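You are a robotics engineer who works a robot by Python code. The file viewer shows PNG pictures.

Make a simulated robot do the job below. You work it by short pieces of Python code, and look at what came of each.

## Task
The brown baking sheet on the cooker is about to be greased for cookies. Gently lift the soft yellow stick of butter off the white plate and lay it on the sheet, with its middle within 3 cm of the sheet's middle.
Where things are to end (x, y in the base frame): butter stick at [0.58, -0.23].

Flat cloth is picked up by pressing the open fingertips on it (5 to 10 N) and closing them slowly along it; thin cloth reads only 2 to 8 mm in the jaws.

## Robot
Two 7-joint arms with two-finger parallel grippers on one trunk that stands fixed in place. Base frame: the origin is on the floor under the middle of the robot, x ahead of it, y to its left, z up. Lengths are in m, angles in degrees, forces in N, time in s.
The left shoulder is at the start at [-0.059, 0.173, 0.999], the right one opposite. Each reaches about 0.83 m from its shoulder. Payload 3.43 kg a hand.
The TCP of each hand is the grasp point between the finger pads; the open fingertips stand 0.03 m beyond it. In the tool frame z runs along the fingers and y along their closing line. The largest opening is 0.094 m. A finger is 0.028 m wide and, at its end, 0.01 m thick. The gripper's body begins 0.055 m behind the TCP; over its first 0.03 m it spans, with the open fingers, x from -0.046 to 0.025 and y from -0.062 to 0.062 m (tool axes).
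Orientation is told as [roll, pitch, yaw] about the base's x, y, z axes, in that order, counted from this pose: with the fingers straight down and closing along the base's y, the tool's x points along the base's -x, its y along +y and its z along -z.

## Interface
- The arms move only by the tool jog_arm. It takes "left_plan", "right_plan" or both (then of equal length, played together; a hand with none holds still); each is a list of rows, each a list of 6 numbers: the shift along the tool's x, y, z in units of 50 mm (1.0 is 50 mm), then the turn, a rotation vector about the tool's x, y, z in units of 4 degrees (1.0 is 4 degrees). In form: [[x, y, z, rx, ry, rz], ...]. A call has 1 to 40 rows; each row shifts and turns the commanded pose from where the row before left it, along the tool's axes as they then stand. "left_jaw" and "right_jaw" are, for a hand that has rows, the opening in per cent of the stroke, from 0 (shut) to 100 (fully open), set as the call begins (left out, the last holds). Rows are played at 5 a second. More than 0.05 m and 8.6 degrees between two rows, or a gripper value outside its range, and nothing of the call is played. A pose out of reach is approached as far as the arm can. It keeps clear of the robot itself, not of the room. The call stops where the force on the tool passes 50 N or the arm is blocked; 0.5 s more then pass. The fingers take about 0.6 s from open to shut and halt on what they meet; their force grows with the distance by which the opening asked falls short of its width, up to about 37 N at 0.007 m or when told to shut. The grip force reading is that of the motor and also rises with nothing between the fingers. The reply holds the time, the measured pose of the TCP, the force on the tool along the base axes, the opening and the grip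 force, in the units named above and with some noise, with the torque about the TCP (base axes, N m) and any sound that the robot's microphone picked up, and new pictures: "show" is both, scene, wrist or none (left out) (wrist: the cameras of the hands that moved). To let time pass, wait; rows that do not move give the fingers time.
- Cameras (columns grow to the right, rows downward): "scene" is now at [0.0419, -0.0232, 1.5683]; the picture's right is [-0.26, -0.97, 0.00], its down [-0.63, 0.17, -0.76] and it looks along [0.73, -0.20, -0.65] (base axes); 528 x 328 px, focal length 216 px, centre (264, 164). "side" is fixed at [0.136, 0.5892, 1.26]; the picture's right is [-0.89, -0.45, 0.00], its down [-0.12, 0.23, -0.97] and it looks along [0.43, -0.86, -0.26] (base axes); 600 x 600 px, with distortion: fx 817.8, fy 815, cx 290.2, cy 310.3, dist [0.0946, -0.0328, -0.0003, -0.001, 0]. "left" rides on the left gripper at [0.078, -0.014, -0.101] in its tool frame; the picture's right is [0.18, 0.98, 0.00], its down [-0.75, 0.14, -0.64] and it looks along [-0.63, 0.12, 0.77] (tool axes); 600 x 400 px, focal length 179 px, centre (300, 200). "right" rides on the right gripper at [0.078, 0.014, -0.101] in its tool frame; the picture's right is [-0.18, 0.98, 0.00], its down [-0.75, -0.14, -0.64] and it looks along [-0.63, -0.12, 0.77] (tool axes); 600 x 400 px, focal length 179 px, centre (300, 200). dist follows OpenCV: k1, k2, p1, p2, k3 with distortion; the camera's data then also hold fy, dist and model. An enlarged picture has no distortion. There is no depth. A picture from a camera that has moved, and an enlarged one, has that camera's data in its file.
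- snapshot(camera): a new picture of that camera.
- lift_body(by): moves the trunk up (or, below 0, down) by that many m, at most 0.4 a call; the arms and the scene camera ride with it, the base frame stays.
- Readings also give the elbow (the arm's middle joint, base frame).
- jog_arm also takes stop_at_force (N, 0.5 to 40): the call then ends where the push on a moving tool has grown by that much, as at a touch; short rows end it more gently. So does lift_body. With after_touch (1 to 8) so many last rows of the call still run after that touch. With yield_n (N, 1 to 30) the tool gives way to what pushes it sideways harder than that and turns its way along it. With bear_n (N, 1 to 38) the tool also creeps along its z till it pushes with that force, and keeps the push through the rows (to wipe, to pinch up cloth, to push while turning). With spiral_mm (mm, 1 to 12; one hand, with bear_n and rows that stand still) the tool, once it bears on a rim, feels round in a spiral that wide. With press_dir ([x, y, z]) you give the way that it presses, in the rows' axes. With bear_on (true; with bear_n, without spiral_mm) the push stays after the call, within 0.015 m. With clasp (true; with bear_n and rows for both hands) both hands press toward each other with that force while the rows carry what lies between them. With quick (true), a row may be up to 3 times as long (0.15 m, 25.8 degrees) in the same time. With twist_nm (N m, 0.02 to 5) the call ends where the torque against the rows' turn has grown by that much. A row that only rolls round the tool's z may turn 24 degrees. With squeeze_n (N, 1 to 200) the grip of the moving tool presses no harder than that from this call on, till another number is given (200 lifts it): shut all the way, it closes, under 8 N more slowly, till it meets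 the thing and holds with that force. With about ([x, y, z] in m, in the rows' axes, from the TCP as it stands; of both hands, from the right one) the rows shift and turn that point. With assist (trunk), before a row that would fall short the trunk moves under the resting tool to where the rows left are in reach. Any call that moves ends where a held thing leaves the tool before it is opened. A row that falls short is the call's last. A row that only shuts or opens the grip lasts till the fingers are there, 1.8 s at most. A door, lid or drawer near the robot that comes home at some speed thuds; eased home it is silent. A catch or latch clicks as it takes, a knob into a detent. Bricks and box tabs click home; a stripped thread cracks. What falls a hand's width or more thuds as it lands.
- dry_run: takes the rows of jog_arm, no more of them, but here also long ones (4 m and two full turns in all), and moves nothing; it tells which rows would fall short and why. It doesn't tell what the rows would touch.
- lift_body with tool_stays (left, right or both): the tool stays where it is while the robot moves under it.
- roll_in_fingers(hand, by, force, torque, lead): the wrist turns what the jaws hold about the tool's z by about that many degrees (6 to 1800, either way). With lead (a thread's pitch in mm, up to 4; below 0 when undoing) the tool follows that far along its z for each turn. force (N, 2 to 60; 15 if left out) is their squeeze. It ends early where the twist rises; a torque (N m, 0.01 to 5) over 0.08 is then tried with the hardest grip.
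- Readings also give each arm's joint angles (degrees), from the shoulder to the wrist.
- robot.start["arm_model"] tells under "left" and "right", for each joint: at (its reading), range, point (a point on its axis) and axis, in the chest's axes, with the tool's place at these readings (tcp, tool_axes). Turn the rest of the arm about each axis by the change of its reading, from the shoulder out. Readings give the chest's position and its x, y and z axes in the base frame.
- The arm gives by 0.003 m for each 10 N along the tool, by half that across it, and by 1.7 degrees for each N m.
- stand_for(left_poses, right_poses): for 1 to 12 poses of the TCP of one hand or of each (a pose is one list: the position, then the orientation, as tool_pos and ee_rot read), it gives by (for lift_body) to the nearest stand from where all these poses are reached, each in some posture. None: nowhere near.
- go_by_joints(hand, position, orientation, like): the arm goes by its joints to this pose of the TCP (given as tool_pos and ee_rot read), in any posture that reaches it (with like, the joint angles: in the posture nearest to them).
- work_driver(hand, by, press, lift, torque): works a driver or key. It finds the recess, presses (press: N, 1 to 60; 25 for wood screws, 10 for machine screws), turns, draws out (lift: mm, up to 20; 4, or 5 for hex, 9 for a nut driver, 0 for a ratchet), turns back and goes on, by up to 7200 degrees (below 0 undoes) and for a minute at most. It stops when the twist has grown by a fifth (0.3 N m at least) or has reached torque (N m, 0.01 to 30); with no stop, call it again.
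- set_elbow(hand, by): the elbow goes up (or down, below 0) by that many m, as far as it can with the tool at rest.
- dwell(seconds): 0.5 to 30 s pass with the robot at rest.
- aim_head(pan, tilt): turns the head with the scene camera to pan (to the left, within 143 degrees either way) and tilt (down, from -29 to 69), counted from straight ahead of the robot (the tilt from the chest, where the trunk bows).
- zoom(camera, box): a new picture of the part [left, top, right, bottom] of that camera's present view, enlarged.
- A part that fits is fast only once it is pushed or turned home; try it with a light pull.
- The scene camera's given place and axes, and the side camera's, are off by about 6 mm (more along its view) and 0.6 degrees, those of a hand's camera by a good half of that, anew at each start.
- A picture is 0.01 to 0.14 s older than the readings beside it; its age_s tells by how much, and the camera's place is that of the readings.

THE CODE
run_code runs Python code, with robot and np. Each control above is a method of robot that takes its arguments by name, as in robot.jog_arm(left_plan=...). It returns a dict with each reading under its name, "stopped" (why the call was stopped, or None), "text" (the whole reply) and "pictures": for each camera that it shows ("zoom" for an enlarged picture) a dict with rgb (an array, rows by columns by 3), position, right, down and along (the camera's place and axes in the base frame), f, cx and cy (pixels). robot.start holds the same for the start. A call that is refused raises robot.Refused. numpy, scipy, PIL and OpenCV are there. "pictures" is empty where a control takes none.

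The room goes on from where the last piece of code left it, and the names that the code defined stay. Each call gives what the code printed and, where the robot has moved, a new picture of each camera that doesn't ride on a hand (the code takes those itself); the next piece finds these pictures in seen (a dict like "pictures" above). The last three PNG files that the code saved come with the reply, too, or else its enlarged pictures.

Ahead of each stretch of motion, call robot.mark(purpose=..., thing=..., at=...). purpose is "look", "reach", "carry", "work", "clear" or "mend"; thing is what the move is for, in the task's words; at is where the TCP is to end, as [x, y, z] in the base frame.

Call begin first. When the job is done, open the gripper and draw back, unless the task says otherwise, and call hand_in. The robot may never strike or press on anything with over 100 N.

Request:
begin()

```text
The code runs in /workdir/runs/start0.
time: 0.0
left_tool_pos: [0.352, 0.0886, 1.1222]
left_ee_rot: [0.0, 0.0, 0.0]
left_ft_force: [0.1, -0.9, -0.4]
left_ft_torque: [-0.01, 0.01, -0.01]
left_width: 0.0942
left_grasp_force: 0.1
left_joint angles: [-30.5, 15.2, -0.1, 75.9, -21.5, 91.6, 28.8]
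left_elbow: [0.0887, 0.218, 1.2865]
right_tool_pos: [0.2993, -0.2081, 1.195]
right_ee_rot: [-0.1, 0.0, 0.0]
right_ft_force: [0.0, -0.3, 0.0]
right_ft_torque: [-0.01, -0.02, 0.0]
right_width: 0.0939
right_grasp_force: 0.0
right_joint angles: [-0.9, 1.3, 22.4, 73.5, -22.9, 104.1, 15.9]
right_elbow: [0.0256, -0.2704, 1.293]
trunk travel left (down, up): [-0.276, 0.06]
chest position: [-0.0891, -0.0004, 1.002]
chest axes: [[0.9892, -0.0002, -0.1465], [0.0002, 1.0, 0.0], [0.1465, 0.0, 0.9892]]
head pan, tilt: [-15.1, 40.7]
at 0 s; pictures: scene, side
```

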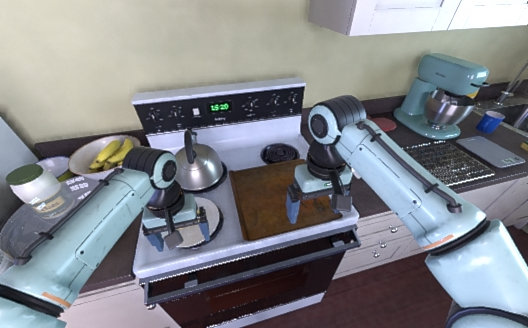

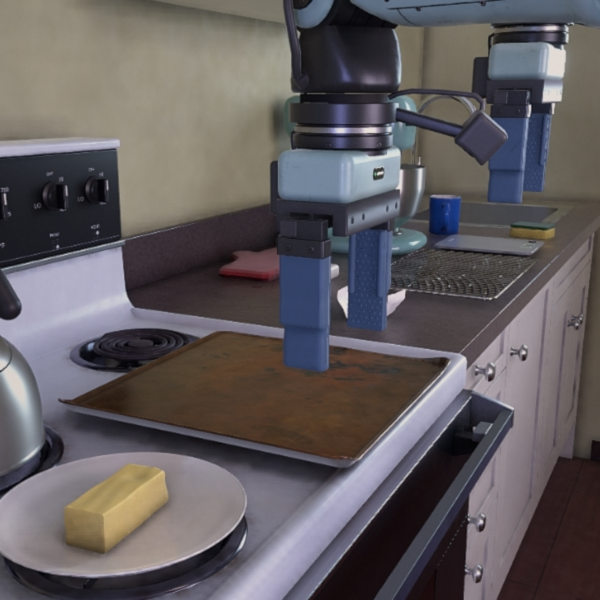

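```python
from PIL import Image
print(robot.start.keys())
P={}
for c in ['scene','side','left','right']:
    r=robot.snapshot(camera=c)
    p=r['pictures'][c]; P[c]=p
    print(c,{k:v for k,v in p.items() if k!='rgb'})
Image.fromarray(P['left']['rgb']).resize((1200,800),Image.LANCZOS).save('left.png')
Image.fromarray(P['right']['rgb']).resize((1200,800),Image.LANCZOS).save('right.png')
z=robot.zoom(camera='scene',box=[120,120,380,280])['pictures']['zoom'];P['zs']=z
print({k:v for k,v in z.items() if k!='rgb'},z['rgb'].shape)
Image.fromarray(z['rgb']).save('zs.png')
```

```text
dict_keys(['stopped', 'text', 'time', 'left_tool_pos', 'left_ee_rot', 'left_ft_force', 'left_ft_torque', 'left_width', 'left_grasp_force', 'left_joint angles', 'left_elbow', 'right_tool_pos', 'right_ee_rot', 'right_ft_force', 'right_ft_torque', 'right_width', 'right_grasp_force', 'right_joint angles', 'right_elbow', 'trunk travel left (down, up)', 'chest position', 'chest axes', 'head pan, tilt', 'pictures', 'arm_model'])
scene {'position': array([ 0.0419, -0.0232,  1.5683]), 'right': array([-0.2609, -0.9654,  0.    ]), 'down': array([-0.6291,  0.17  , -0.7585]), 'along': array([ 0.7322, -0.1979, -0.6517]), 'f': 216.0, 'cx': 264.0, 'cy': 164.0, 'age_s': 0.024}
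side {'position': array([0.136 , 0.5892, 1.26  ]), 'right': array([-0.8941, -0.4478,  0.    ]), 'down': array([-0.1157,  0.2309, -0.9661]), 'along': array([ 0.4326, -0.8638, -0.2583]), 'f': 817.8, 'cx': 290.2, 'cy': 310.3, 'fy': 815.0, 'dist': array([ 0.0946, -0.0328, -0.0003, -0.001 ,  0.    ]), 'model': 'radial', 'age_s': 0.085}
left {'position': array([0.2752, 0.0753, 1.2212]), 'right': array([-0.184 ,  0.9829,  0.0014]), 'down': array([0.7534, 0.1401, 0.6425]), 'along': array([ 0.6314,  0.1193, -0.7663]), 'f': 179.2, 'cx': 300.0, 'cy': 200.0, 'age_s': 0.043}
right {'position': array([ 0.2213, -0.1926,  1.2944]), 'right': array([0.1848, 0.9828, 0.001 ]), 'down': array([ 0.7535, -0.1423,  0.6419]), 'along': array([ 0.631 , -0.1178, -0.7667]), 'f': 179.2, 'cx': 300.0, 'cy': 200.0, 'age_s': 0.03}
{'position': array([ 0.0419, -0.0232,  1.5683]), 'right': array([-0.2609, -0.9654,  0.    ]), 'down': array([-0.6291,  0.17  , -0.7585]), 'along': array([ 0.7322, -0.1979, -0.6517]), 'f': 438.7, 'cx': 292.4, 'cy': 90.9, 'age_s': 0.024} (328, 528, 3)
at 0 s; pictures: left.png, right.png, zs.png
```

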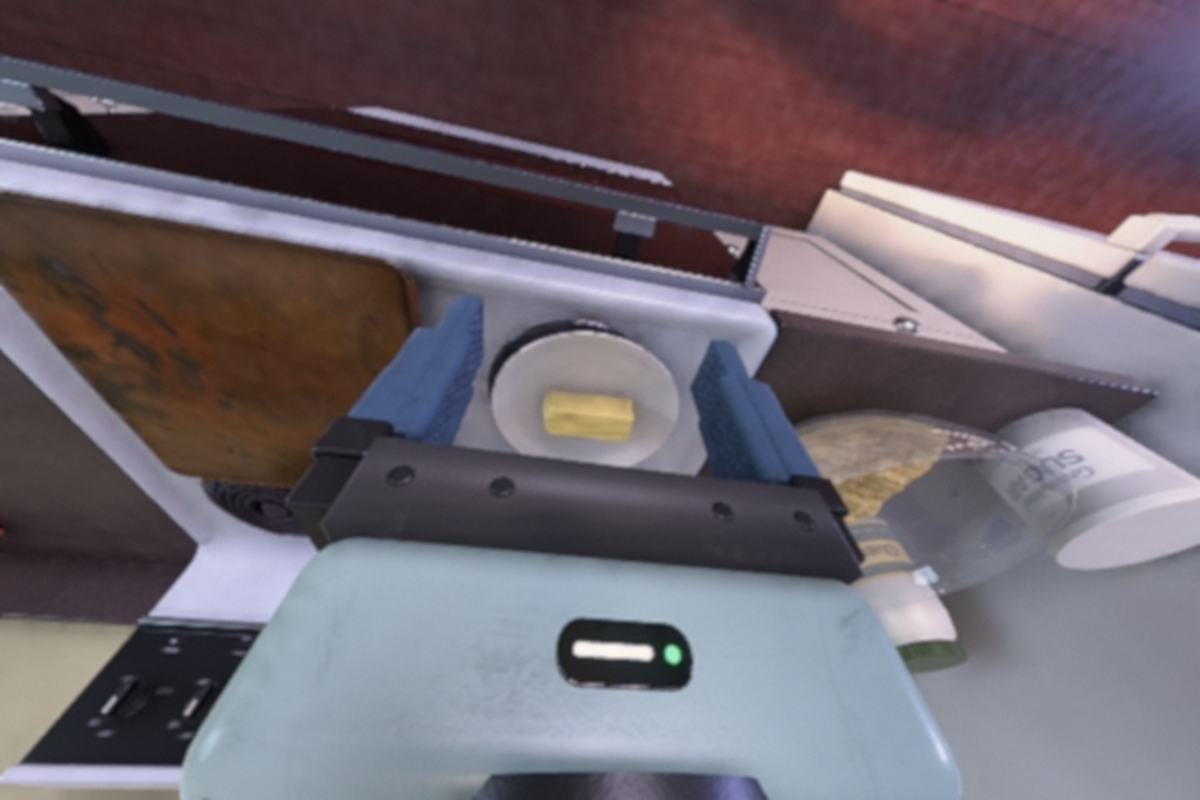

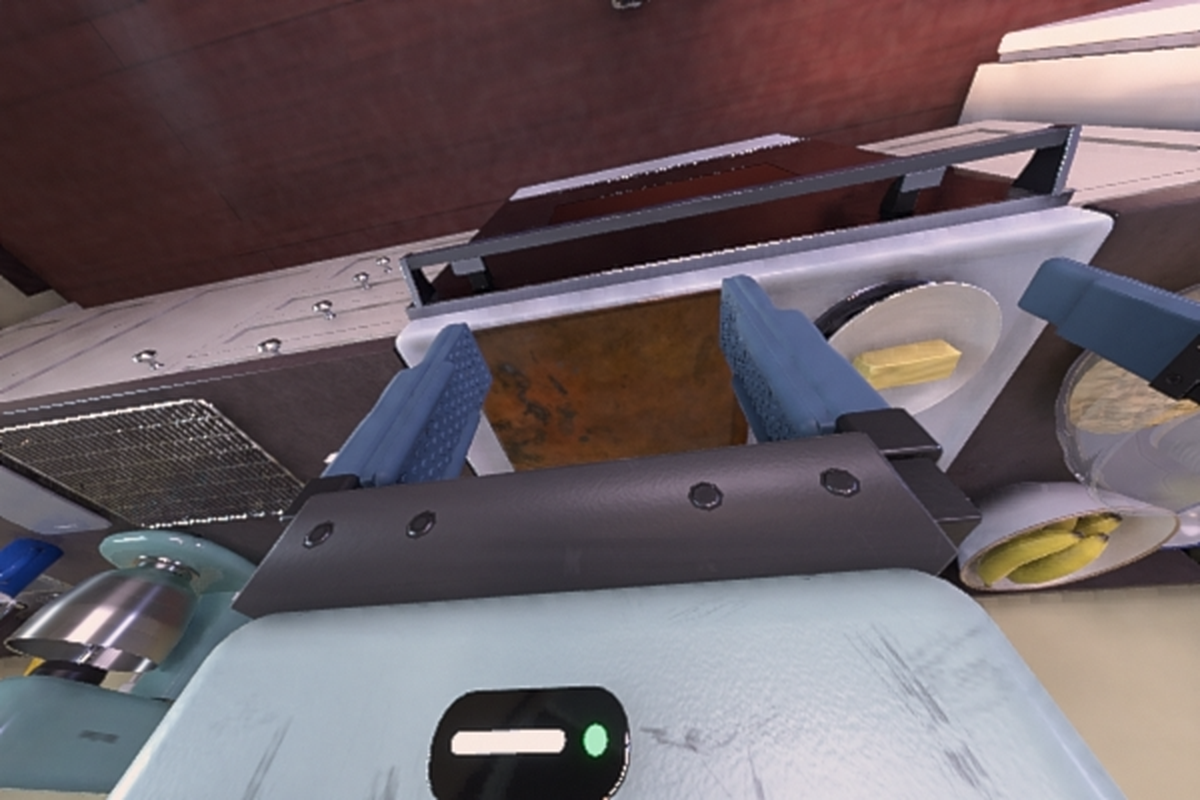

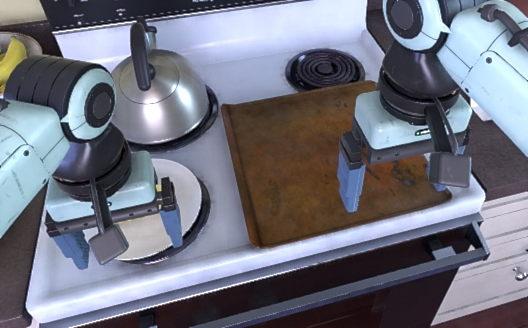

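```python
def Z(cam,box,name,scale=1):
    z=robot.zoom(camera=cam,box=box)['pictures']['zoom'];P[name]=z
    print(name,{k:v for k,v in z.items() if k!='rgb'},z['rgb'].shape)
    im=Image.fromarray(z['rgb']); im=im.resize((im.width*scale,im.height*scale),Image.LANCZOS); im.save(name+'.png')
    return z
Z('side',[40,430,200,590],'a');Z('left',[250,178,340,238],'b');Z('right',[410,152,500,212],'c')
```

```text
a {'position': array([0.136 , 0.5892, 1.26  ]), 'right': array([-0.8941, -0.4478,  0.    ]), 'down': array([-0.1157,  0.2309, -0.9661]), 'along': array([ 0.4326, -0.8638, -0.2583]), 'f': 3092.9, 'cx': 936.2, 'cy': -449.7, 'age_s': 0.085} (600, 600, 3)
b {'position': array([0.2752, 0.0753, 1.2212]), 'right': array([-0.184 ,  0.9829,  0.0014]), 'down': array([0.7534, 0.1401, 0.6425]), 'along': array([ 0.6314,  0.1193, -0.7663]), 'f': 1194.9, 'cx': 333.3, 'cy': 146.7, 'age_s': 0.043} (400, 600, 3)
c {'position': array([ 0.2213, -0.1926,  1.2944]), 'right': array([0.1848, 0.9828, 0.001 ]), 'down': array([ 0.7535, -0.1423,  0.6419]), 'along': array([ 0.631 , -0.1178, -0.7667]), 'f': 1194.9, 'cx': -733.3, 'cy': 320.0, 'age_s': 0.03} (400, 600, 3)
at 0 s; pictures: a.png, b.png, c.png
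```

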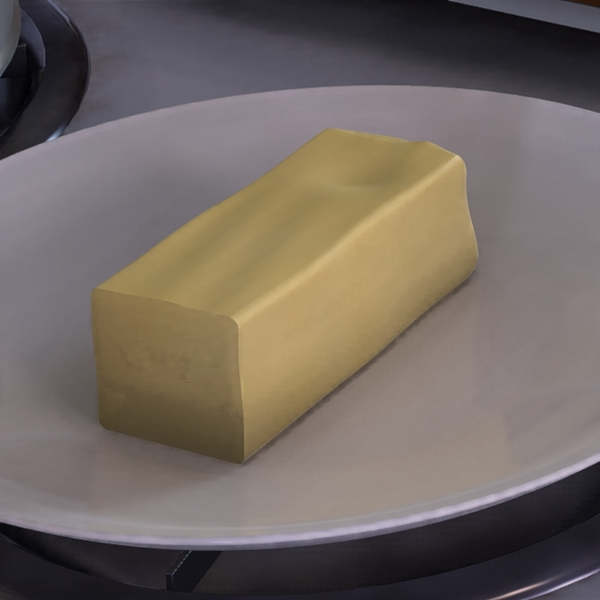

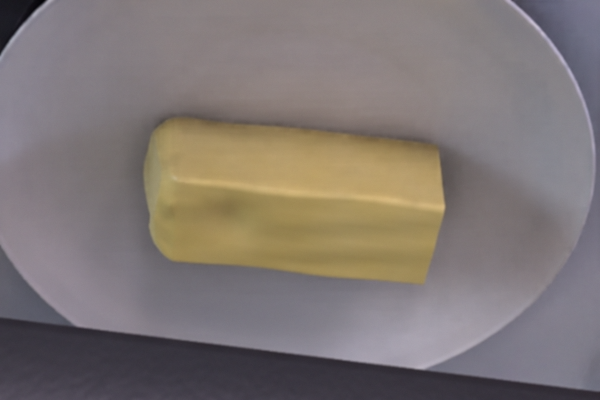

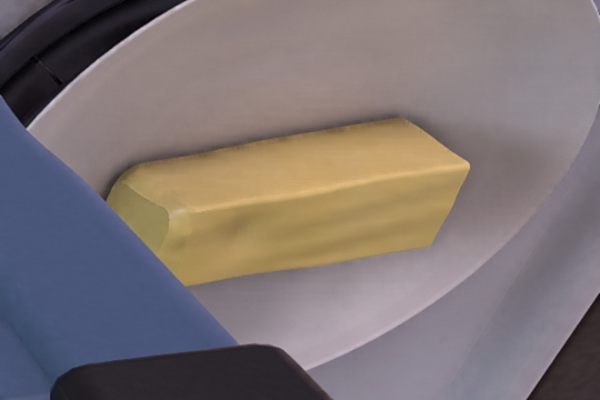

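```python
def ray(p,u,v):
    d=p['along']+p['right']*(u-p['cx'])/p['f']+p['down']*(v-p['cy'])/p.get('fy',p['f'])
    return np.array(p['position']),d/np.linalg.norm(d)
def tri(obs):
    A=np.zeros((3,3));b=np.zeros(3);R=[]
    for n,u,v in obs:
        o,d=ray(P[n],u,v);M=np.eye(3)-np.outer(d,d);A+=M;b+=M@o;R.append((o,M))
    x=np.linalg.solve(A,b)
    return x.round(4),[round(float(np.linalg.norm(M@(x-o))),4) for o,M in R]
def onz(p,u,v,z):
    o,d=ray(p,u,v);return o+d*(z-o[2])/d[2]
def proj(p,x):
    d=np.array(x)-p['position'];z=d@p['along']
    return p['cx']+p['f']*(d@p['right'])/z,p['cy']+p.get('fy',p['f'])*(d@p['down'])/z
pts={'A':[('a',237,319),('b',444,208),('c',470,166)],'B':[('a',94,289),('b',426,283),('c',432,246)],'C':[('a',244,464),('b',438,145),('c',402,117)],'D':[('a',461,156),('b',172,178),('c',172,213)],'E':[('a',328,128),('b',170,260)],'F':[('a',477,268),('b',172,117),('c',135,165)]}
for k,o in pts.items():
    print(k,tri(o), tri(o[1:]) if len(o)>2 else '', tri(o[:2]))
Z('side',[40,200,480,600],'d',2);Z('scene',[215,145,365,245],'e',2);Z('side',[0,380,260,600],'f')
```

```text
A (array([0.5073, 0.1569, 0.9574]), [0.0026, 0.0042, 0.0032]) (array([0.4991, 0.1501, 0.9685]), [0.0009, 0.0009]) (array([0.5113, 0.1541, 0.9535]), [0.0017, 0.0017])
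B (array([0.5414, 0.1594, 0.9567]), [0.0024, 0.0039, 0.0031]) (array([0.5323, 0.1527, 0.9672]), [0.0004, 0.0004]) (array([0.5455, 0.1567, 0.9529]), [0.0014, 0.0014])
C (array([0.5079, 0.1576, 0.9258]), [0.003, 0.0047, 0.0033]) (array([0.4999, 0.1507, 0.938 ]), [0.0017, 0.0017]) (array([0.5121, 0.1547, 0.9215]), [0.0024, 0.0024])
D (array([0.5141, 0.0724, 0.9529]), [0.0016, 0.0023, 0.0009]) (array([0.5132, 0.0718, 0.9551]), [0.0015, 0.0015]) (array([0.5154, 0.0716, 0.9521]), [0.0018, 0.0018])
E (array([0.5497, 0.0744, 0.9528]), [0.0017, 0.0017])  (array([0.5497, 0.0744, 0.9528]), [0.0017, 0.0017])
F (array([0.5113, 0.0715, 0.9268]), [0.0025, 0.0039, 0.0022]) (array([0.5068, 0.0691, 0.9342]), [0.0018, 0.0018]) (array([0.5149, 0.0686, 0.9234]), [0.0023, 0.0023])
d {'position': array([0.136 , 0.5892, 1.26  ]), 'right': array([-0.8941, -0.4478,  0.    ]), 'down': array([-0.1157,  0.2309, -0.9661]), 'along': array([ 0.4326, -0.8638, -0.2583]), 'f': 1124.3, 'cx': 340.4, 'cy': 178.2, 'age_s': 0.085} (600, 600, 3)
e {'position': array([ 0.0419, -0.0232,  1.5683]), 'right': array([-0.2609, -0.9654,  0.    ]), 'down': array([-0.6291,  0.17  , -0.7585]), 'along': array([ 0.7322, -0.1979, -0.6517]), 'f': 708.6, 'cx': 178.7, 'cy': 62.3, 'age_s': 0.024} (328, 528, 3)
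f {'position': array([0.136 , 0.5892, 1.26  ]), 'right': array([-0.8941, -0.4478,  0.    ]), 'down': array([-0.1157,  0.2309, -0.9661]), 'along': array([ 0.4326, -0.8638, -0.2583]), 'f': 1911.5, 'cx': 669.6, 'cy': -116.8, 'age_s': 0.085} (600, 600, 3)
at 0 s; pictures: d.png, e.png, f.png
```

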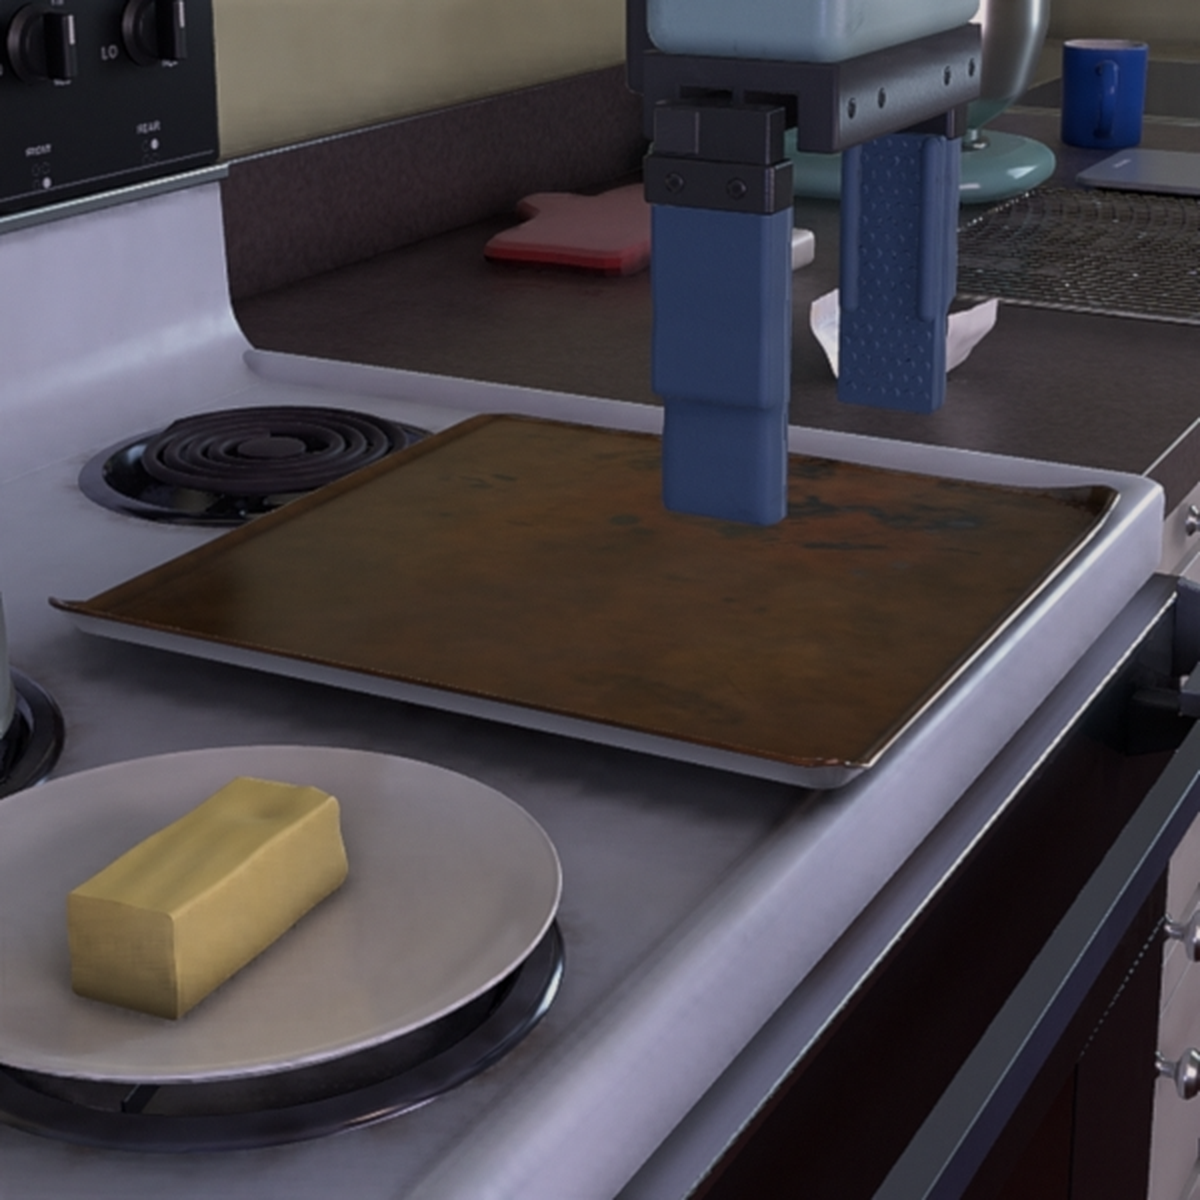

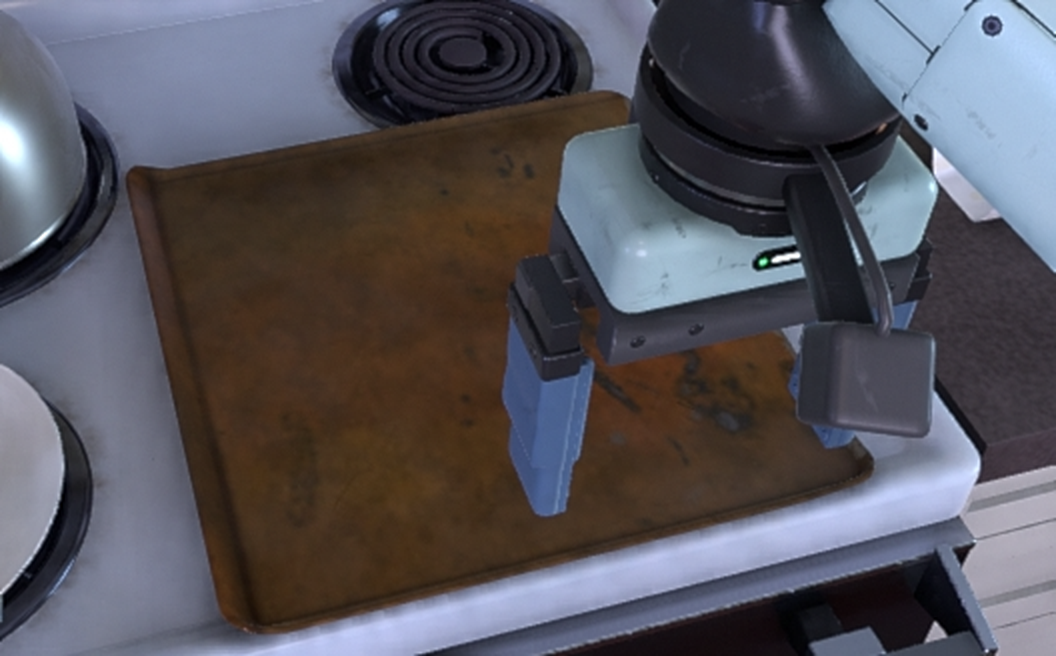

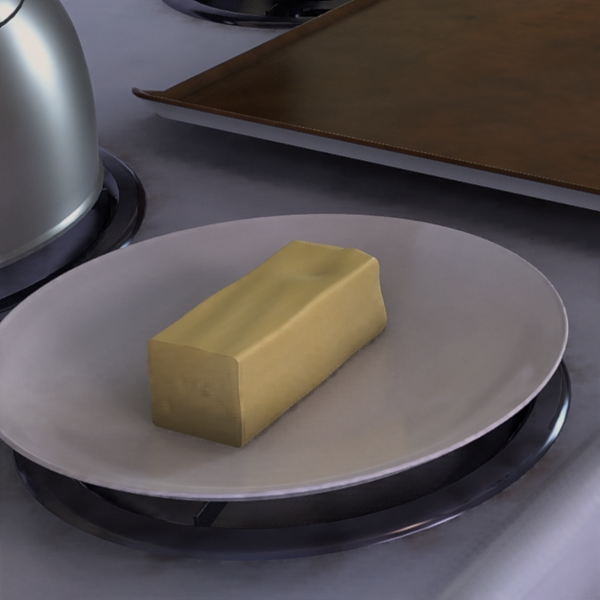

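```python
from scipy.spatial.transform import Rotation as Rot, Slerp
for k,o in {'farL':[('d',25,299),('e',64,84)],'nearL':[('d',428,383),('e',114,313)],'nearR':[('d',558,244),('e',438,237)],'farR':[('d',243,206),('e',312,45)]}.items():
    print(k,tri(o))
S=robot.start
L=np.array(S['left_tool_pos']);Rr=np.array(S['right_tool_pos'])
for dx,dy in [(.014,.057),(-.014,.057),(-.014,.047),(.014,-.047),(-.014,-.047),(-.014,-.057)]:
    print(dx,dy,np.round(np.array(proj(P['d'],L+[dx,dy,-.03]))*2), np.round(np.array(proj(P['e'],Rr+[dx,dy,-.03]))*2), np.round(np.array(proj(P['left'],L+[dx,dy,-.03]))*2), np.round(np.array(proj(P['right'],Rr+[dx,dy,-.03]))*2))
print(S['arm_model'])
for h in ['left','right']:
  for yaw in [-86,94]:
    try:
        r=robot.stand_for(**{h+'_poses':[[0.527,0.115,0.96,0,0,yaw],[0.527,0.115,1.03,0,0,yaw],[0.58,-0.23,1.02,0,0,yaw],[0.58,-0.23,0.955,0,0,yaw]]})
        print(h,yaw,r['text'])
    except Exception as e: print(h,yaw,e)
```

```text
farL (array([ 0.7477, -0.0581,  0.9333]), [0.0032, 0.0032])
nearL (array([ 0.4007, -0.0578,  0.9352]), [0.0072, 0.0072])
nearR (array([ 0.409 , -0.4139,  0.924 ]), [0.0026, 0.0026])
farR (array([ 0.7619, -0.4197,  0.9135]), [0.0016, 0.0016])
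0.014 0.057 [651. 498.] [511. 455.] [714. 390.] [736. 354.]
-0.014 0.057 [760. 515.] [540. 523.] [740. 337.] [740. 292.]
-0.014 0.047 [778. 503.] [568. 516.] [717. 333.] [713. 296.]
0.014 -0.047 [825. 389.] [785. 392.] [482. 355.] [503. 389.]
-0.014 -0.047 [921. 402.] [824. 455.] [480. 293.] [479. 337.]
-0.014 -0.057 [934. 393.] [850. 448.] [453. 288.] [456. 341.]
{'left': {'at': [-30.48, 15.16, -0.07, 75.9, -21.5, 91.61, 28.8], 'range': [[-129.0, 129.0], [-84.0, 118.0], [-147.0, 147.0], [2.0, 147.0], [-164.0, 164.0], [-115.0, 115.0], [-172.0, 172.0]], 'point': [[0.03, 0.1192, -0.1485], [0.03, 0.1734, 0.0], [0.0518, 0.1934, 0.0921], [0.1322, 0.2205, 0.3042], [0.2149, 0.1865, 0.3525], [0.3894, 0.089, 0.3842], [0.3996, 0.089, 0.3149]], 'axis': [[0.0, 0.3429, 0.9394], [0.5073, 0.8095, -0.2955], [-0.2254, -0.2064, -0.9522], [0.5062, 0.8102, -0.2954], [-0.8623, 0.4818, -0.1562], [0.4768, 0.8762, 0.0706], [-0.1467, 0.0001, 0.9892]], 'slides': [False, False, False, False, False, False, False], 'tcp': [0.4194, 0.089, 0.1814], 'tool_axes': [[-0.9892, 0.0002, -0.1467], [0.0003, 1.0, 0.0], [0.1467, -0.0001, -0.9892]]}, 'right': {'at': [-0.88, 1.29, 22.37, 73.48, -22.88, 104.09, 15.89], 'range': [[-129.0, 129.0], [-84.0, 118.0], [-147.0, 147.0], [2.0, 147.0], [-164.0, 164.0], [-115.0, 115.0], [-172.0, 172.0]], 'point': [[0.03, -0.1192, -0.1485], [0.03, -0.1734, 0.0], [0.0322, -0.2066, 0.0909], [0.0699, -0.2704, 0.3069], [0.1459, -0.2607, 0.3737], [0.3254, -0.2071, 0.4502], [0.3357, -0.207, 0.381]], 'axis': [[0.0, 0.3429, -0.9394], [-0.0154, 0.9393, 0.3429], [0.0226, -0.3425, 0.9393], [-0.3947, 0.8601, 0.3231], [0.8871, 0.265, 0.3781], [-0.2705, 0.9619, -0.0396], [0.1469, 0.0006, -0.9892]], 'slides': [False, False, False, False, False, False, False], 'tcp': [0.3555, -0.2069, 0.2475],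 'tool_axes': [[-0.9892, 0.0005, -0.1469], [0.0004, 1.0, 0.0006], [0.1469, 0.0006, -0.9892]]}}
left -86 by: None
left 94 by: None
right -86 by: None
right 94 by: None
at 0 s; pictures: scene, side
```

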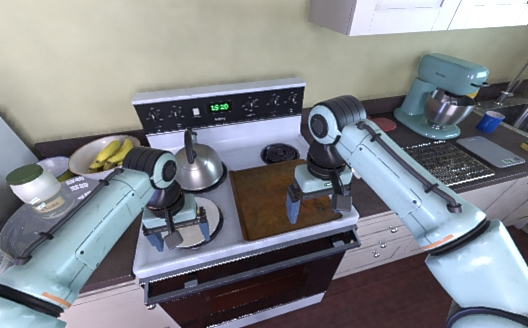

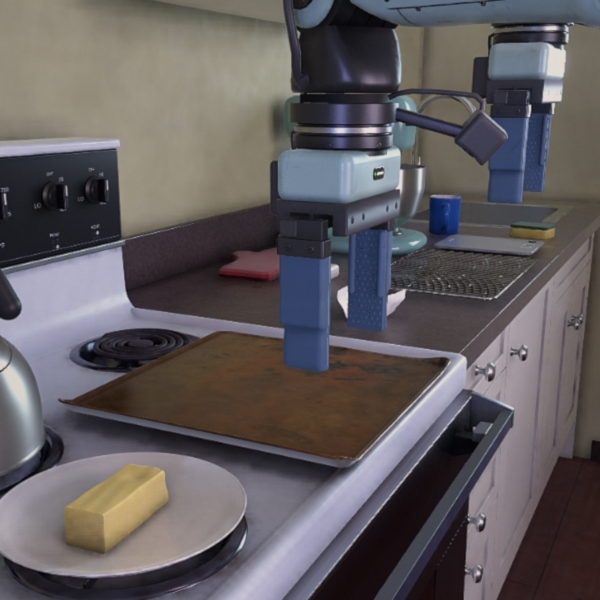

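```python
R0=np.diag([-1.,1,-1])
def rot_of(e): return Rot.from_euler('xyz',e,degrees=True).as_matrix()@R0
def eul(R): return Rot.from_matrix(R@R0.T).as_euler('xyz',degrees=True)
def sf(h,poses):
    r=robot.stand_for(**{h+'_poses':[[float(v) for v in p] for p in poses]});return r.get('by'),r['text']
for x in [0.48,0.5,0.52,0.54,0.56,0.58,0.6,0.62,0.65,0.7]:
    print(x,sf('right',[[x,-0.173,0.96,0,0,0]]))
for t in [0,15,25,35,45,55]:
    print(t,'R pick',sf('right',[[0.527,0.115,0.955,0,-t,94]])[0],'R place',[sf('right',[[0.58,-0.23,0.955,0,-t,y]])[0] for y in [94,65,30,0]],
      'L pick',sf('left',[[0.527,0.115,0.955,0,-t,-86]])[0],'L place',[sf('left',[[0.58,-0.23,0.955,0,-t,y]])[0] for y in [-86,-60,-32]])
print(rot_of([0,-30,94]).round(2))
```

```text
0.48 (0.0, 'by: 0.0')
0.5 (0.0, 'by: 0.0')
0.52 (None, 'by: None')
0.54 (None, 'by: None')
0.56 (None, 'by: None')
0.58 (None, 'by: None')
0.6 (None, 'by: None')
0.62 (None, 'by: None')
0.65 (None, 'by: None')
0.7 (None, 'by: None')
0 R pick None R place [None, None, None, None] L pick None L place [None, None, None]
15 R pick None R place [None, None, None, None] L pick None L place [None, None, None]
25 R pick None R place [None, None, 0.0, 0.0] L pick None L place [None, None, None]
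35 R pick None R place [None, None, 0.0, 0.0] L pick None L place [None, None, None]
45 R pick None R place [None, None, 0.0, 0.0] L pick 0.0 L place [None, None, None]
55 R pick None R place [None, None, 0.0, 0.0] L pick 0.0 L place [None, None, 0.0]
[[ 0.06 -1.   -0.03]
 [-0.86 -0.07  0.5 ]
 [-0.5   0.   -0.87]]
at 0 s; pictures: scene, side
```

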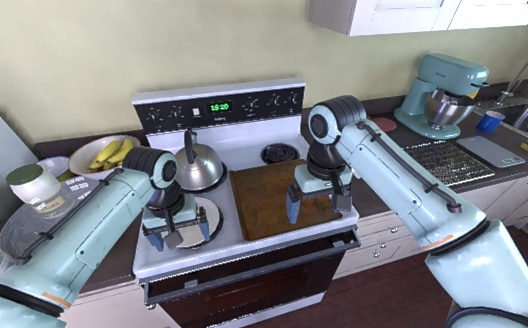

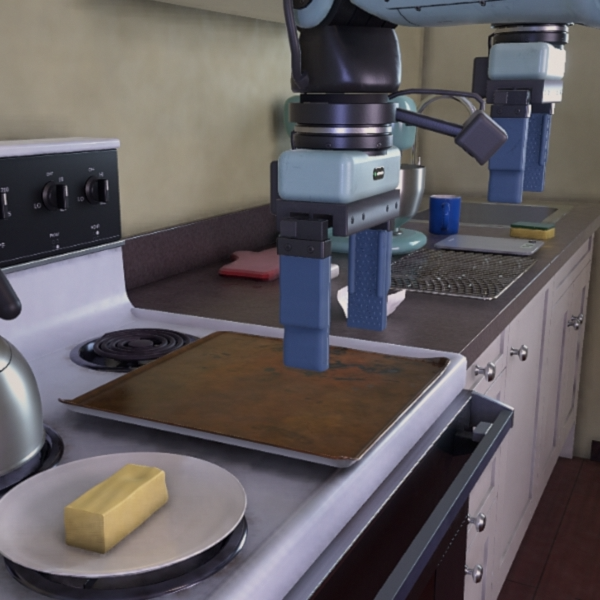

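```python
from scipy.optimize import least_squares
AM=S['arm_model']['left']
Cp=np.array(S['chest position']);Ca=np.array(S['chest axes']).T
def fk(q,full=False):
    R=np.eye(3);t=np.zeros(3);pp=[]
    for i in range(7):
        a=np.array(AM['axis'][i]);a=a/np.linalg.norm(a);p=np.array(AM['point'][i])
        pp.append(Cp+Ca@(R@p+t))
        Ri=Rot.from_rotvec(a*np.radians(q[i]-AM['at'][i])).as_matrix()
        t=t+R@(p-Ri@p);R=R@Ri
    pos=Cp+Ca@(R@np.array(AM['tcp'])+t);Rt=Ca@R@np.array(AM['tool_axes']).T
    return (pos,Rt,pp) if full else (pos,Rt)
q0=np.array(S['left_joint angles']);print(fk(q0))
for e in [2,10,20,25,30,35,40,50]:
    q=q0.copy();q[3]=e;pp=fk(q,True)[2];print(e,np.linalg.norm(pp[5]-pp[1]).round(4))
def rows_from(p,R,poses):
    out=[]
    for p2,R2 in poses:
        out.append([float(v) for v in np.r_[R.T@(p2-p)/0.05,np.degrees(Rot.from_matrix(R.T@R2).as_rotvec())/4]]);p,R=p2,R2
    return out
for t in [45,50,55]:
  for nm,y1,y2,s in [('camtop',94,135,1),('camtop',94,148,1),('camlow',-86,-32,-1)]:
    R1=rot_of([0,s*t,y1]);R2=rot_of([0,s*t,y2])
    h=lambda R: np.r_[R[:2,2],0]/np.linalg.norm(R[:2,2])
    a=np.array([0.527,0.115,0.958])-0.014*h(R1);b=np.array([0.58,-0.23,0.955])-0.014*h(R2);up=np.array([0,0,0.06])
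    r=robot.dry_run(left_plan=rows_from(L,R0,[(a+up,R1),(a,R1),(a+up,R1),(b+up,R2),(b,R2)]))
    print(t,nm,y2,r['text'])
Z('scene',[0,130,190,300],'g',2);Z('left',[370,170,600,323],'h',2);Z('right',[465,120,600,310],'i',2)
```

```text
(array([0.35245355, 0.08839933, 1.11973185]), array([[-1.00000810e+00,  6.01296669e-04, -2.02525055e-04],
       [ 5.02332518e-04,  9.99999839e-01,  2.48724222e-04],
       [ 2.02685291e-04,  3.33883906e-04, -1.00000816e+00]]))
2 0.6212
10 0.6239
20 0.623
25 0.6207
30 0.6173
35 0.6127
40 0.607
50 0.592
45 camtop 135 every row is in reach
45 camtop 148 every row is in reach
45 camlow -32 every row is in reach
50 camtop 135 every row is in reach
50 camtop 148 every row is in reach
50 camlow -32 every row is in reach
55 camtop 135 every row is in reach
55 camtop 148 every row is in reach
55 camlow -32 every row is in reach
g {'position': array([ 0.0419, -0.0232,  1.5683]), 'right': array([-0.2609, -0.9654,  0.    ]), 'down': array([-0.6291,  0.17  , -0.7585]), 'along': array([ 0.7322, -0.1979, -0.6517]), 'f': 416.8, 'cx': 509.4, 'cy': 65.6, 'age_s': 0.024} (328, 528, 3)
h {'position': array([0.2752, 0.0753, 1.2212]), 'right': array([-0.184 ,  0.9829,  0.0014]), 'down': array([0.7534, 0.1401, 0.6425]), 'along': array([ 0.6314,  0.1193, -0.7663]), 'f': 467.6, 'cx': -182.6, 'cy': 78.7, 'age_s': 0.043} (400, 600, 3)
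i {'position': array([ 0.2213, -0.1926,  1.2944]), 'right': array([0.1848, 0.9828, 0.001 ]), 'down': array([ 0.7535, -0.1423,  0.6419]), 'along': array([ 0.631 , -0.1178, -0.7667]), 'f': 377.3, 'cx': -31.6, 'cy': 168.4, 'age_s': 0.03} (400, 600, 3)
at 0 s; pictures: scene, side, g.png, h.png, i.png
```

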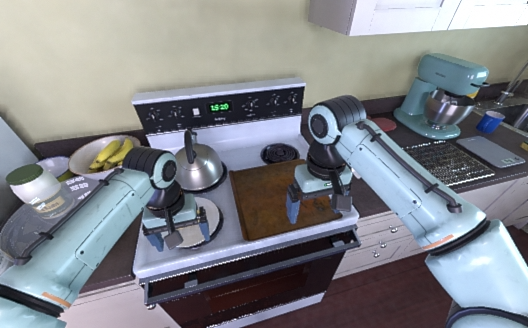

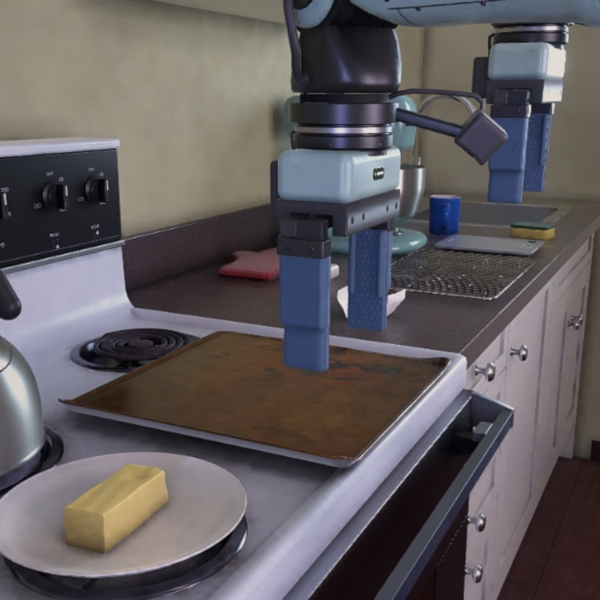

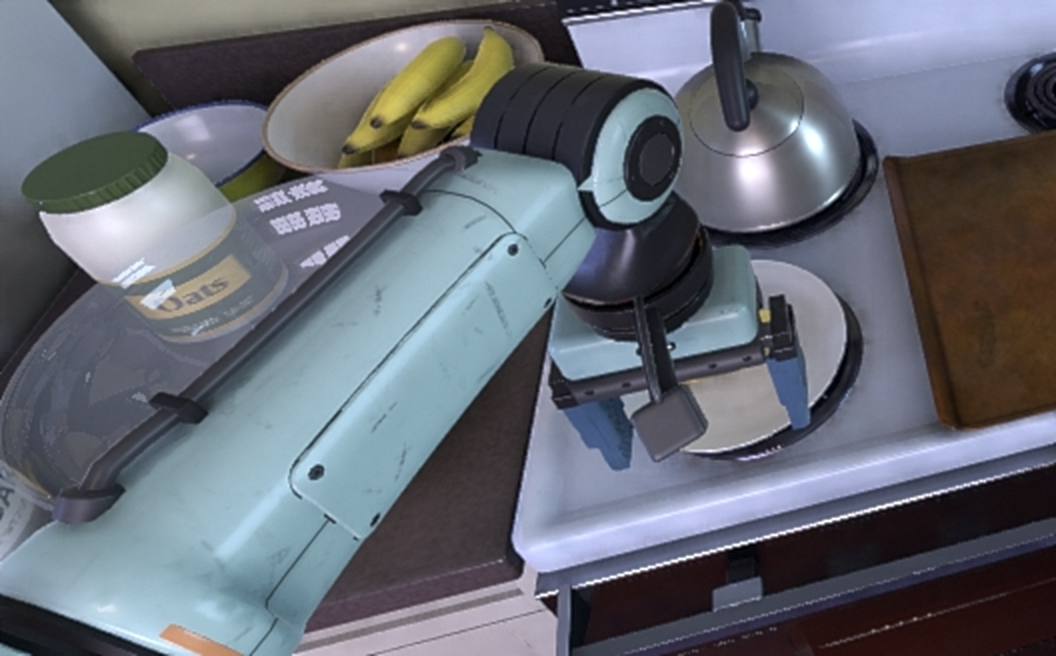

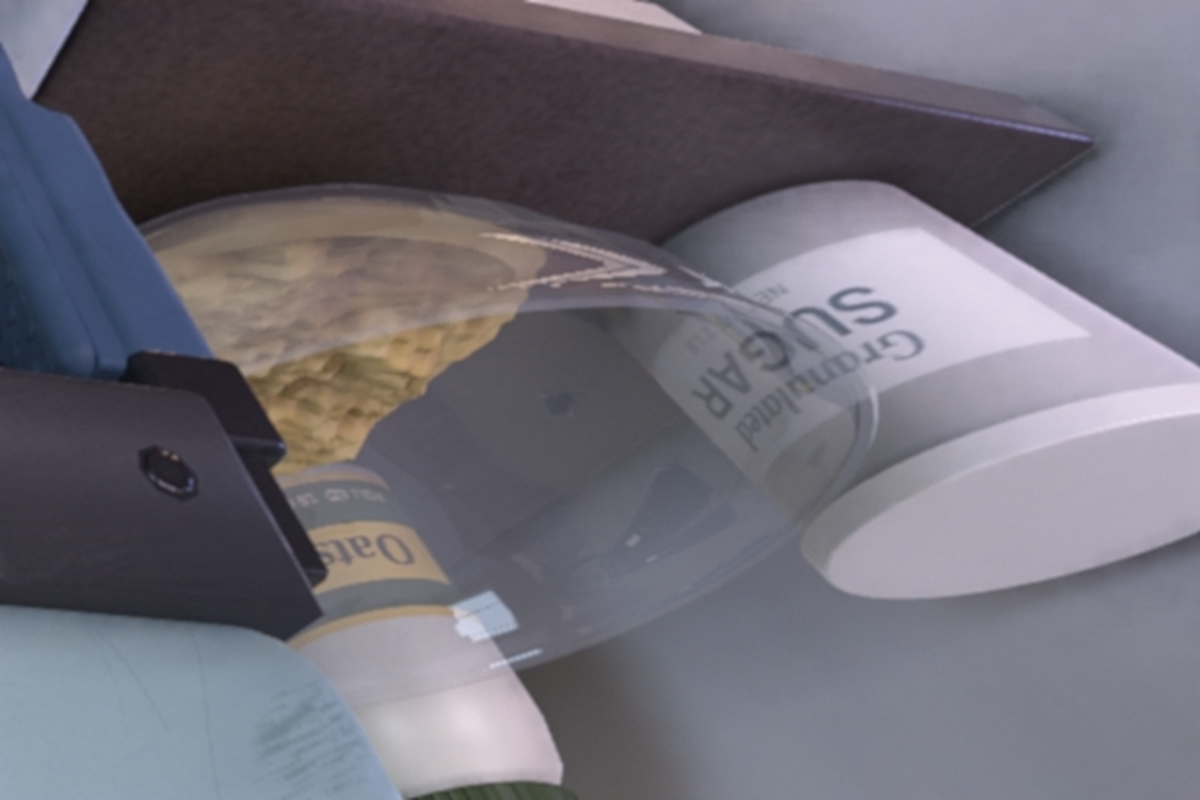

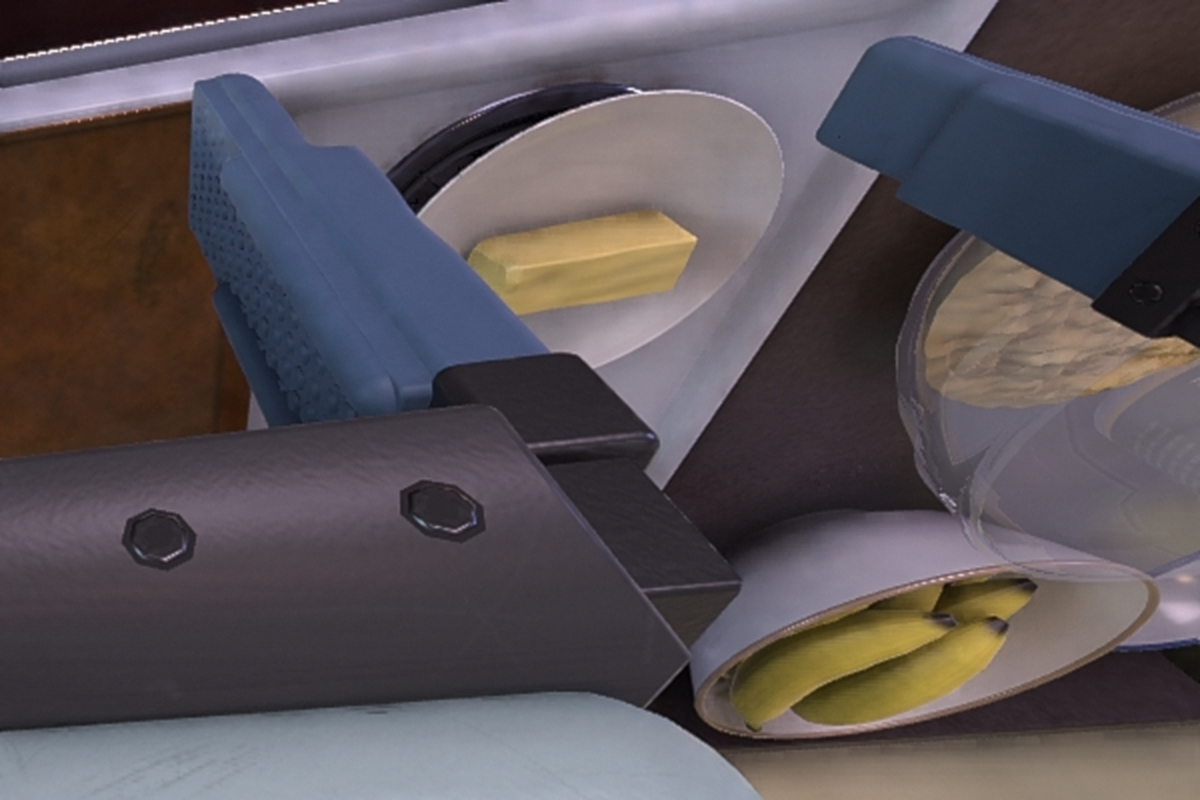

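```python
def fitcirc(obs,x0):
    def f(x):
        return [np.linalg.norm(onz(P[n],u/s,v/s,x[2])[:2]-x[:2])-x[3] for n,s,l in obs for u,v in l]
    r=least_squares(f,x0,loss='soft_l1',f_scale=.004);return r.x.round(4),np.round(r.fun,3)
print('bowl',fitcirc([('h',2,[(330,340),(420,318),(520,306),(620,303),(720,315),(875,400),(850,480),(800,525),(700,590),(540,660),(360,708)]),('i',2,[(1100,390),(1030,420),(985,460),(965,510),(990,555),(1060,580),(1150,572)]),('g',2,[(0,420),(30,340),(90,288),(200,215),(310,175),(380,200),(10,460),(50,505)])],[.55,.48,1.05,.13]))
print('plate',fitcirc([('f',1,[(300,213),(420,222),(520,262),(568,330),(530,405),(420,465),(240,498),(100,483),(10,440),(10,310),(130,243)]),('left',2,[(490,395),(520,348),(585,330),(650,355),(680,405),(660,450),(510,445)]),('i',2,[(420,213),(520,133),(670,90),(760,115),(783,170),(750,250),(680,320),(600,367)]),('g',2,[(770,261),(820,280),(847,335),(825,390),(740,447),(690,450)])],[.52,.11,.94,.1]))
for hand,pos0,yy in [('left',L,[(94,135,1),(94,145,1),(-86,-35,-1)]),('right',Rr,[(94,30,-1),(94,94,-1)])]:
 for t in [20,25,30,35,40,45]:
  for y1,y2,s in yy:
    R1=rot_of([0,s*t,y1]);R2=rot_of([0,s*t,y2])
    o=0.018*np.sin(np.radians(t))
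    a=np.array([0.527,0.115,0.96])-o*h(R1);b=np.array([0.58,-0.23,0.955])-o*h(R2);up=np.array([0,0,0.05])
    r=robot.dry_run(**{hand+'_plan':rows_from(pos0,R0,[(a+up,R1),(a,R1),(a+up,R1),(b+up*.6,R2),(b,R2)])})
    print(hand,t,y1,y2,r['text'][:330])
```

```text
bowl (array([0.5866, 0.4376, 1.0374, 0.1584]), array([ 0.01 ,  0.009,  0.007,  0.004,  0.001, -0.001, -0.003, -0.006,
       -0.008, -0.005,  0.004, -0.022, -0.006, -0.002, -0.004, -0.003,
        0.008,  0.006, -0.002,  0.006,  0.   ,  0.005,  0.006, -0.039,
       -0.005,  0.002]))
plate (array([0.5305, 0.1116, 0.9364, 0.1015]), array([-0.003, -0.003, -0.002,  0.002,  0.004,  0.003,  0.001, -0.002,
       -0.004, -0.003, -0.003,  0.003,  0.001, -0.001, -0.007, -0.005,
       -0.001,  0.003, -0.002,  0.001,  0.003,  0.004,  0.005,  0.003,
        0.003,  0.003,  0.002,  0.002,  0.002, -0.001, -0.004, -0.006]))
left 20 94 135 left hand would fall short: row 4, 5 (row 4: the arm is stretched; short by 0.218 m and 26.0 degrees; no clear posture reaches the last pose from here; with assist the robot looks for a place from which the rows are in reach)
left 20 94 145 left hand would fall short: row 4, 5 (row 4: the arm is stretched; short by 0.198 m and 28.0 degrees; no clear posture reaches the last pose from here; with assist the robot looks for a place from which the rows are in reach)
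left 20 -86 -35 left hand would fall short: row 4, 5 (row 4: the arm is stretched; short by 0.199 m and 28.0 degrees; no clear posture reaches the last pose from here; with assist the robot looks for a place from which the rows are in reach)
left 25 94 135 left hand would fall short: row 4, 5 (row 4: the arm is stretched; short by 0.162 m and 19.0 degrees; no clear posture reaches the last pose from here; with assist the robot looks for a place from which the rows are in reach)
left 25 94 145 left hand would fall short: row 4, 5 (row 4: the arm is stretched; short by 0.139 m and 20.0 degrees; no clear posture reaches the last pose from here; with assist the robot looks for a place from which the rows are in reach)
left 25 -86 -35 left hand would fall short: row 4, 5 (row 4: the arm is stretched; short by 0.142 m and 20.0 degrees; no clear posture reaches the last pose from here; with assist the robot looks for a place from which the rows are in reach)
left 30 94 135 left hand would fall short: row 4, 5 (row 4: the arm is stretched; short by 0.104 m and 12.0 degrees; no clear posture reaches the last pose from here; it does with the tool turned by [-21.0, -21.0, 0.0] degrees about the base axes; with assist the robot looks for a place from which the rows are in reach)
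left 30 94 145 left hand would fall short: row 4, 5 (row 4: the arm is stretched; short by 0.083 m and 12.0 degrees; the last pose is in reach with the trunk moved by 0.05 m; with assist the robot looks for a place from which the rows are in reach)
left 30 -86 -35 left hand would fall short: row 4, 5 (row 4: the arm is stretched; short by 0.088 m and 12.0 degrees; the last pose is in reach with the trunk moved by 0.05 m; with assist the robot looks for a place from which the rows are in reach)
left 35 94 135 left hand would fall short: row 4, 5 (row 4: the arm is stretched; short by 0.055 m and 6.0 degrees; the last pose is in reach with the trunk moved by 0.05 m; with assist the robot looks for a place from which the rows are in reach)
left 35 94 145 left hand would fall short: row 4, 5 (row 4: the arm is stretched; short by 0.042 m and 6.0 degrees; the last pose is in reach with the trunk moved by 0.05 m; with assist the robot looks for a place from which the rows are in reach)
left 35 -86 -35 left hand would fall short: row 4, 5 (row 4: the arm is stretched; short by 0.042 m and 6.0 degrees; the last pose is in reach with the trunk moved by 0.05 m; with assist the robot looks for a place from which the rows are in reach)
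left 40 94 135 left hand would fall short: row 4, 5 (row 4: the arm is stretched; short by 0.017 m and 2.0 degrees; the last pose is in reach with the trunk moved by 0.05 m; with assist the robot looks for a place from which the rows are in reach)
left 40 94 145 left hand would fall short: row 4 (row 4: joint 7 at its end (1 is at the shoulder); short by 0.007 m and 1.0 degrees; another posture of the arm reaches the last pose; with assist the robot looks for a place from which the rows are in reach)
left 40 -86 -35 left hand would fall short: row 4 (row 4: the arm is stretched; short by 0.008 m and 1.0 degrees; another posture of the arm reaches the last pose; with assist the robot looks for a place from which the rows are in reach)
left 45 94 135 every row is in reach
left 45 94 145 every row is in reach
left 45 -86 -35 every row is in reach
right 20 94 30 right hand would fall short: row 1, 2, 3, 4 (row 1: the arm is stretched; short by 0.059 m and 13.0 degrees; another posture of the arm reaches the last pose; with assist the robot looks for a place from which the rows are in reach)
right 20 94 94 right hand would fall short: row 1, 2, 3, 4, 5 (row 1: the arm is stretched; short by 0.059 m and 13.0 degrees; no clear posture reaches the last pose from here; it does with the tool turned by [2.0, -28.0, -10.0] degrees about the base axes; with assist the robot looks for a place from which the rows are in reach)
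right 25 94 30 right hand would fall short: row 1, 2, 3, 4 (row 1: the arm is stretched; short by 0.047 m and 10.0 degrees; another posture of the arm reaches the last pose; with assist the robot looks for a place from which the rows are in reach)
right 25 94 94 right hand would fall short: row 1, 2, 3, 4, 5 (row 1: the arm is stretched; short by 0.047 m and 10.0 degrees; no clear posture reaches the last pose from here; it does with the tool turned by [2.0, -27.0, -13.0] degrees about the base axes; with assist the robot looks for a place from which the rows are in reach)
right 30 94 30 right hand would fall short: row 1, 2, 3, 4 (row 1: the arm is stretched; short by 0.036 m and 8.0 degrees; another posture of the arm reaches the last pose; with assist the robot looks for a place from which the rows are in reach)
right 30 94 94 right hand would fall short: row 1, 2, 3, 4, 5 (row 1: the arm is stretched; short by 0.036 m and 8.0 degrees; no clear posture reaches the last pose from here; it does with the tool turned by [2.0, -26.0, -15.0] degrees about the base axes; with assist the robot looks for a place from which the rows are in reach)
right 35 94 30 right hand would fall short: row 1, 2, 3 (row 1: the arm is stretched; short by 0.024 m and 6.0 degrees; another posture of the arm reaches the last pose; with assist the robot looks for a place from which the rows are in reach)
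right 35 94 94 right hand would fall short: row 1, 2, 3, 4, 5 (row 1: the arm is stretched; short by 0.024 m and 6.0 degrees; no clear posture reaches the last pose from here; with assist the robot looks for a place from which the rows are in reach)
right 40 94 30 right hand would fall short: row 1, 3 (row 1: the arm is stretched; short by 0.017 m and 4.0 degrees; another posture of the arm reaches the last pose; with assist the robot looks for a place from which the rows are in reach)
right 40 94 94 right hand would fall short: row 1, 3, 4, 5 (row 1: the arm is stretched; short by 0.017 m and 4.0 degrees; no clear posture reaches the last pose from here; with assist the robot looks for a place from which the rows are in reach)
right 45 94 30 right hand would fall short: row 1, 3 (row 1: the arm is stretched; short by 0.009 m and 2.0 degrees; another posture of the arm reaches the last pose; with assist the robot looks for a place from which the rows are in reach)
right 45 94 94 right hand would fall short: row 1, 3, 4, 5 (row 1: the arm is stretched; short by 0.009 m and 2.0 degrees; no clear posture reaches the last pose from here; with assist the robot looks for a place from which the rows are in reach)
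at 0 s; pictures: scene, side
```

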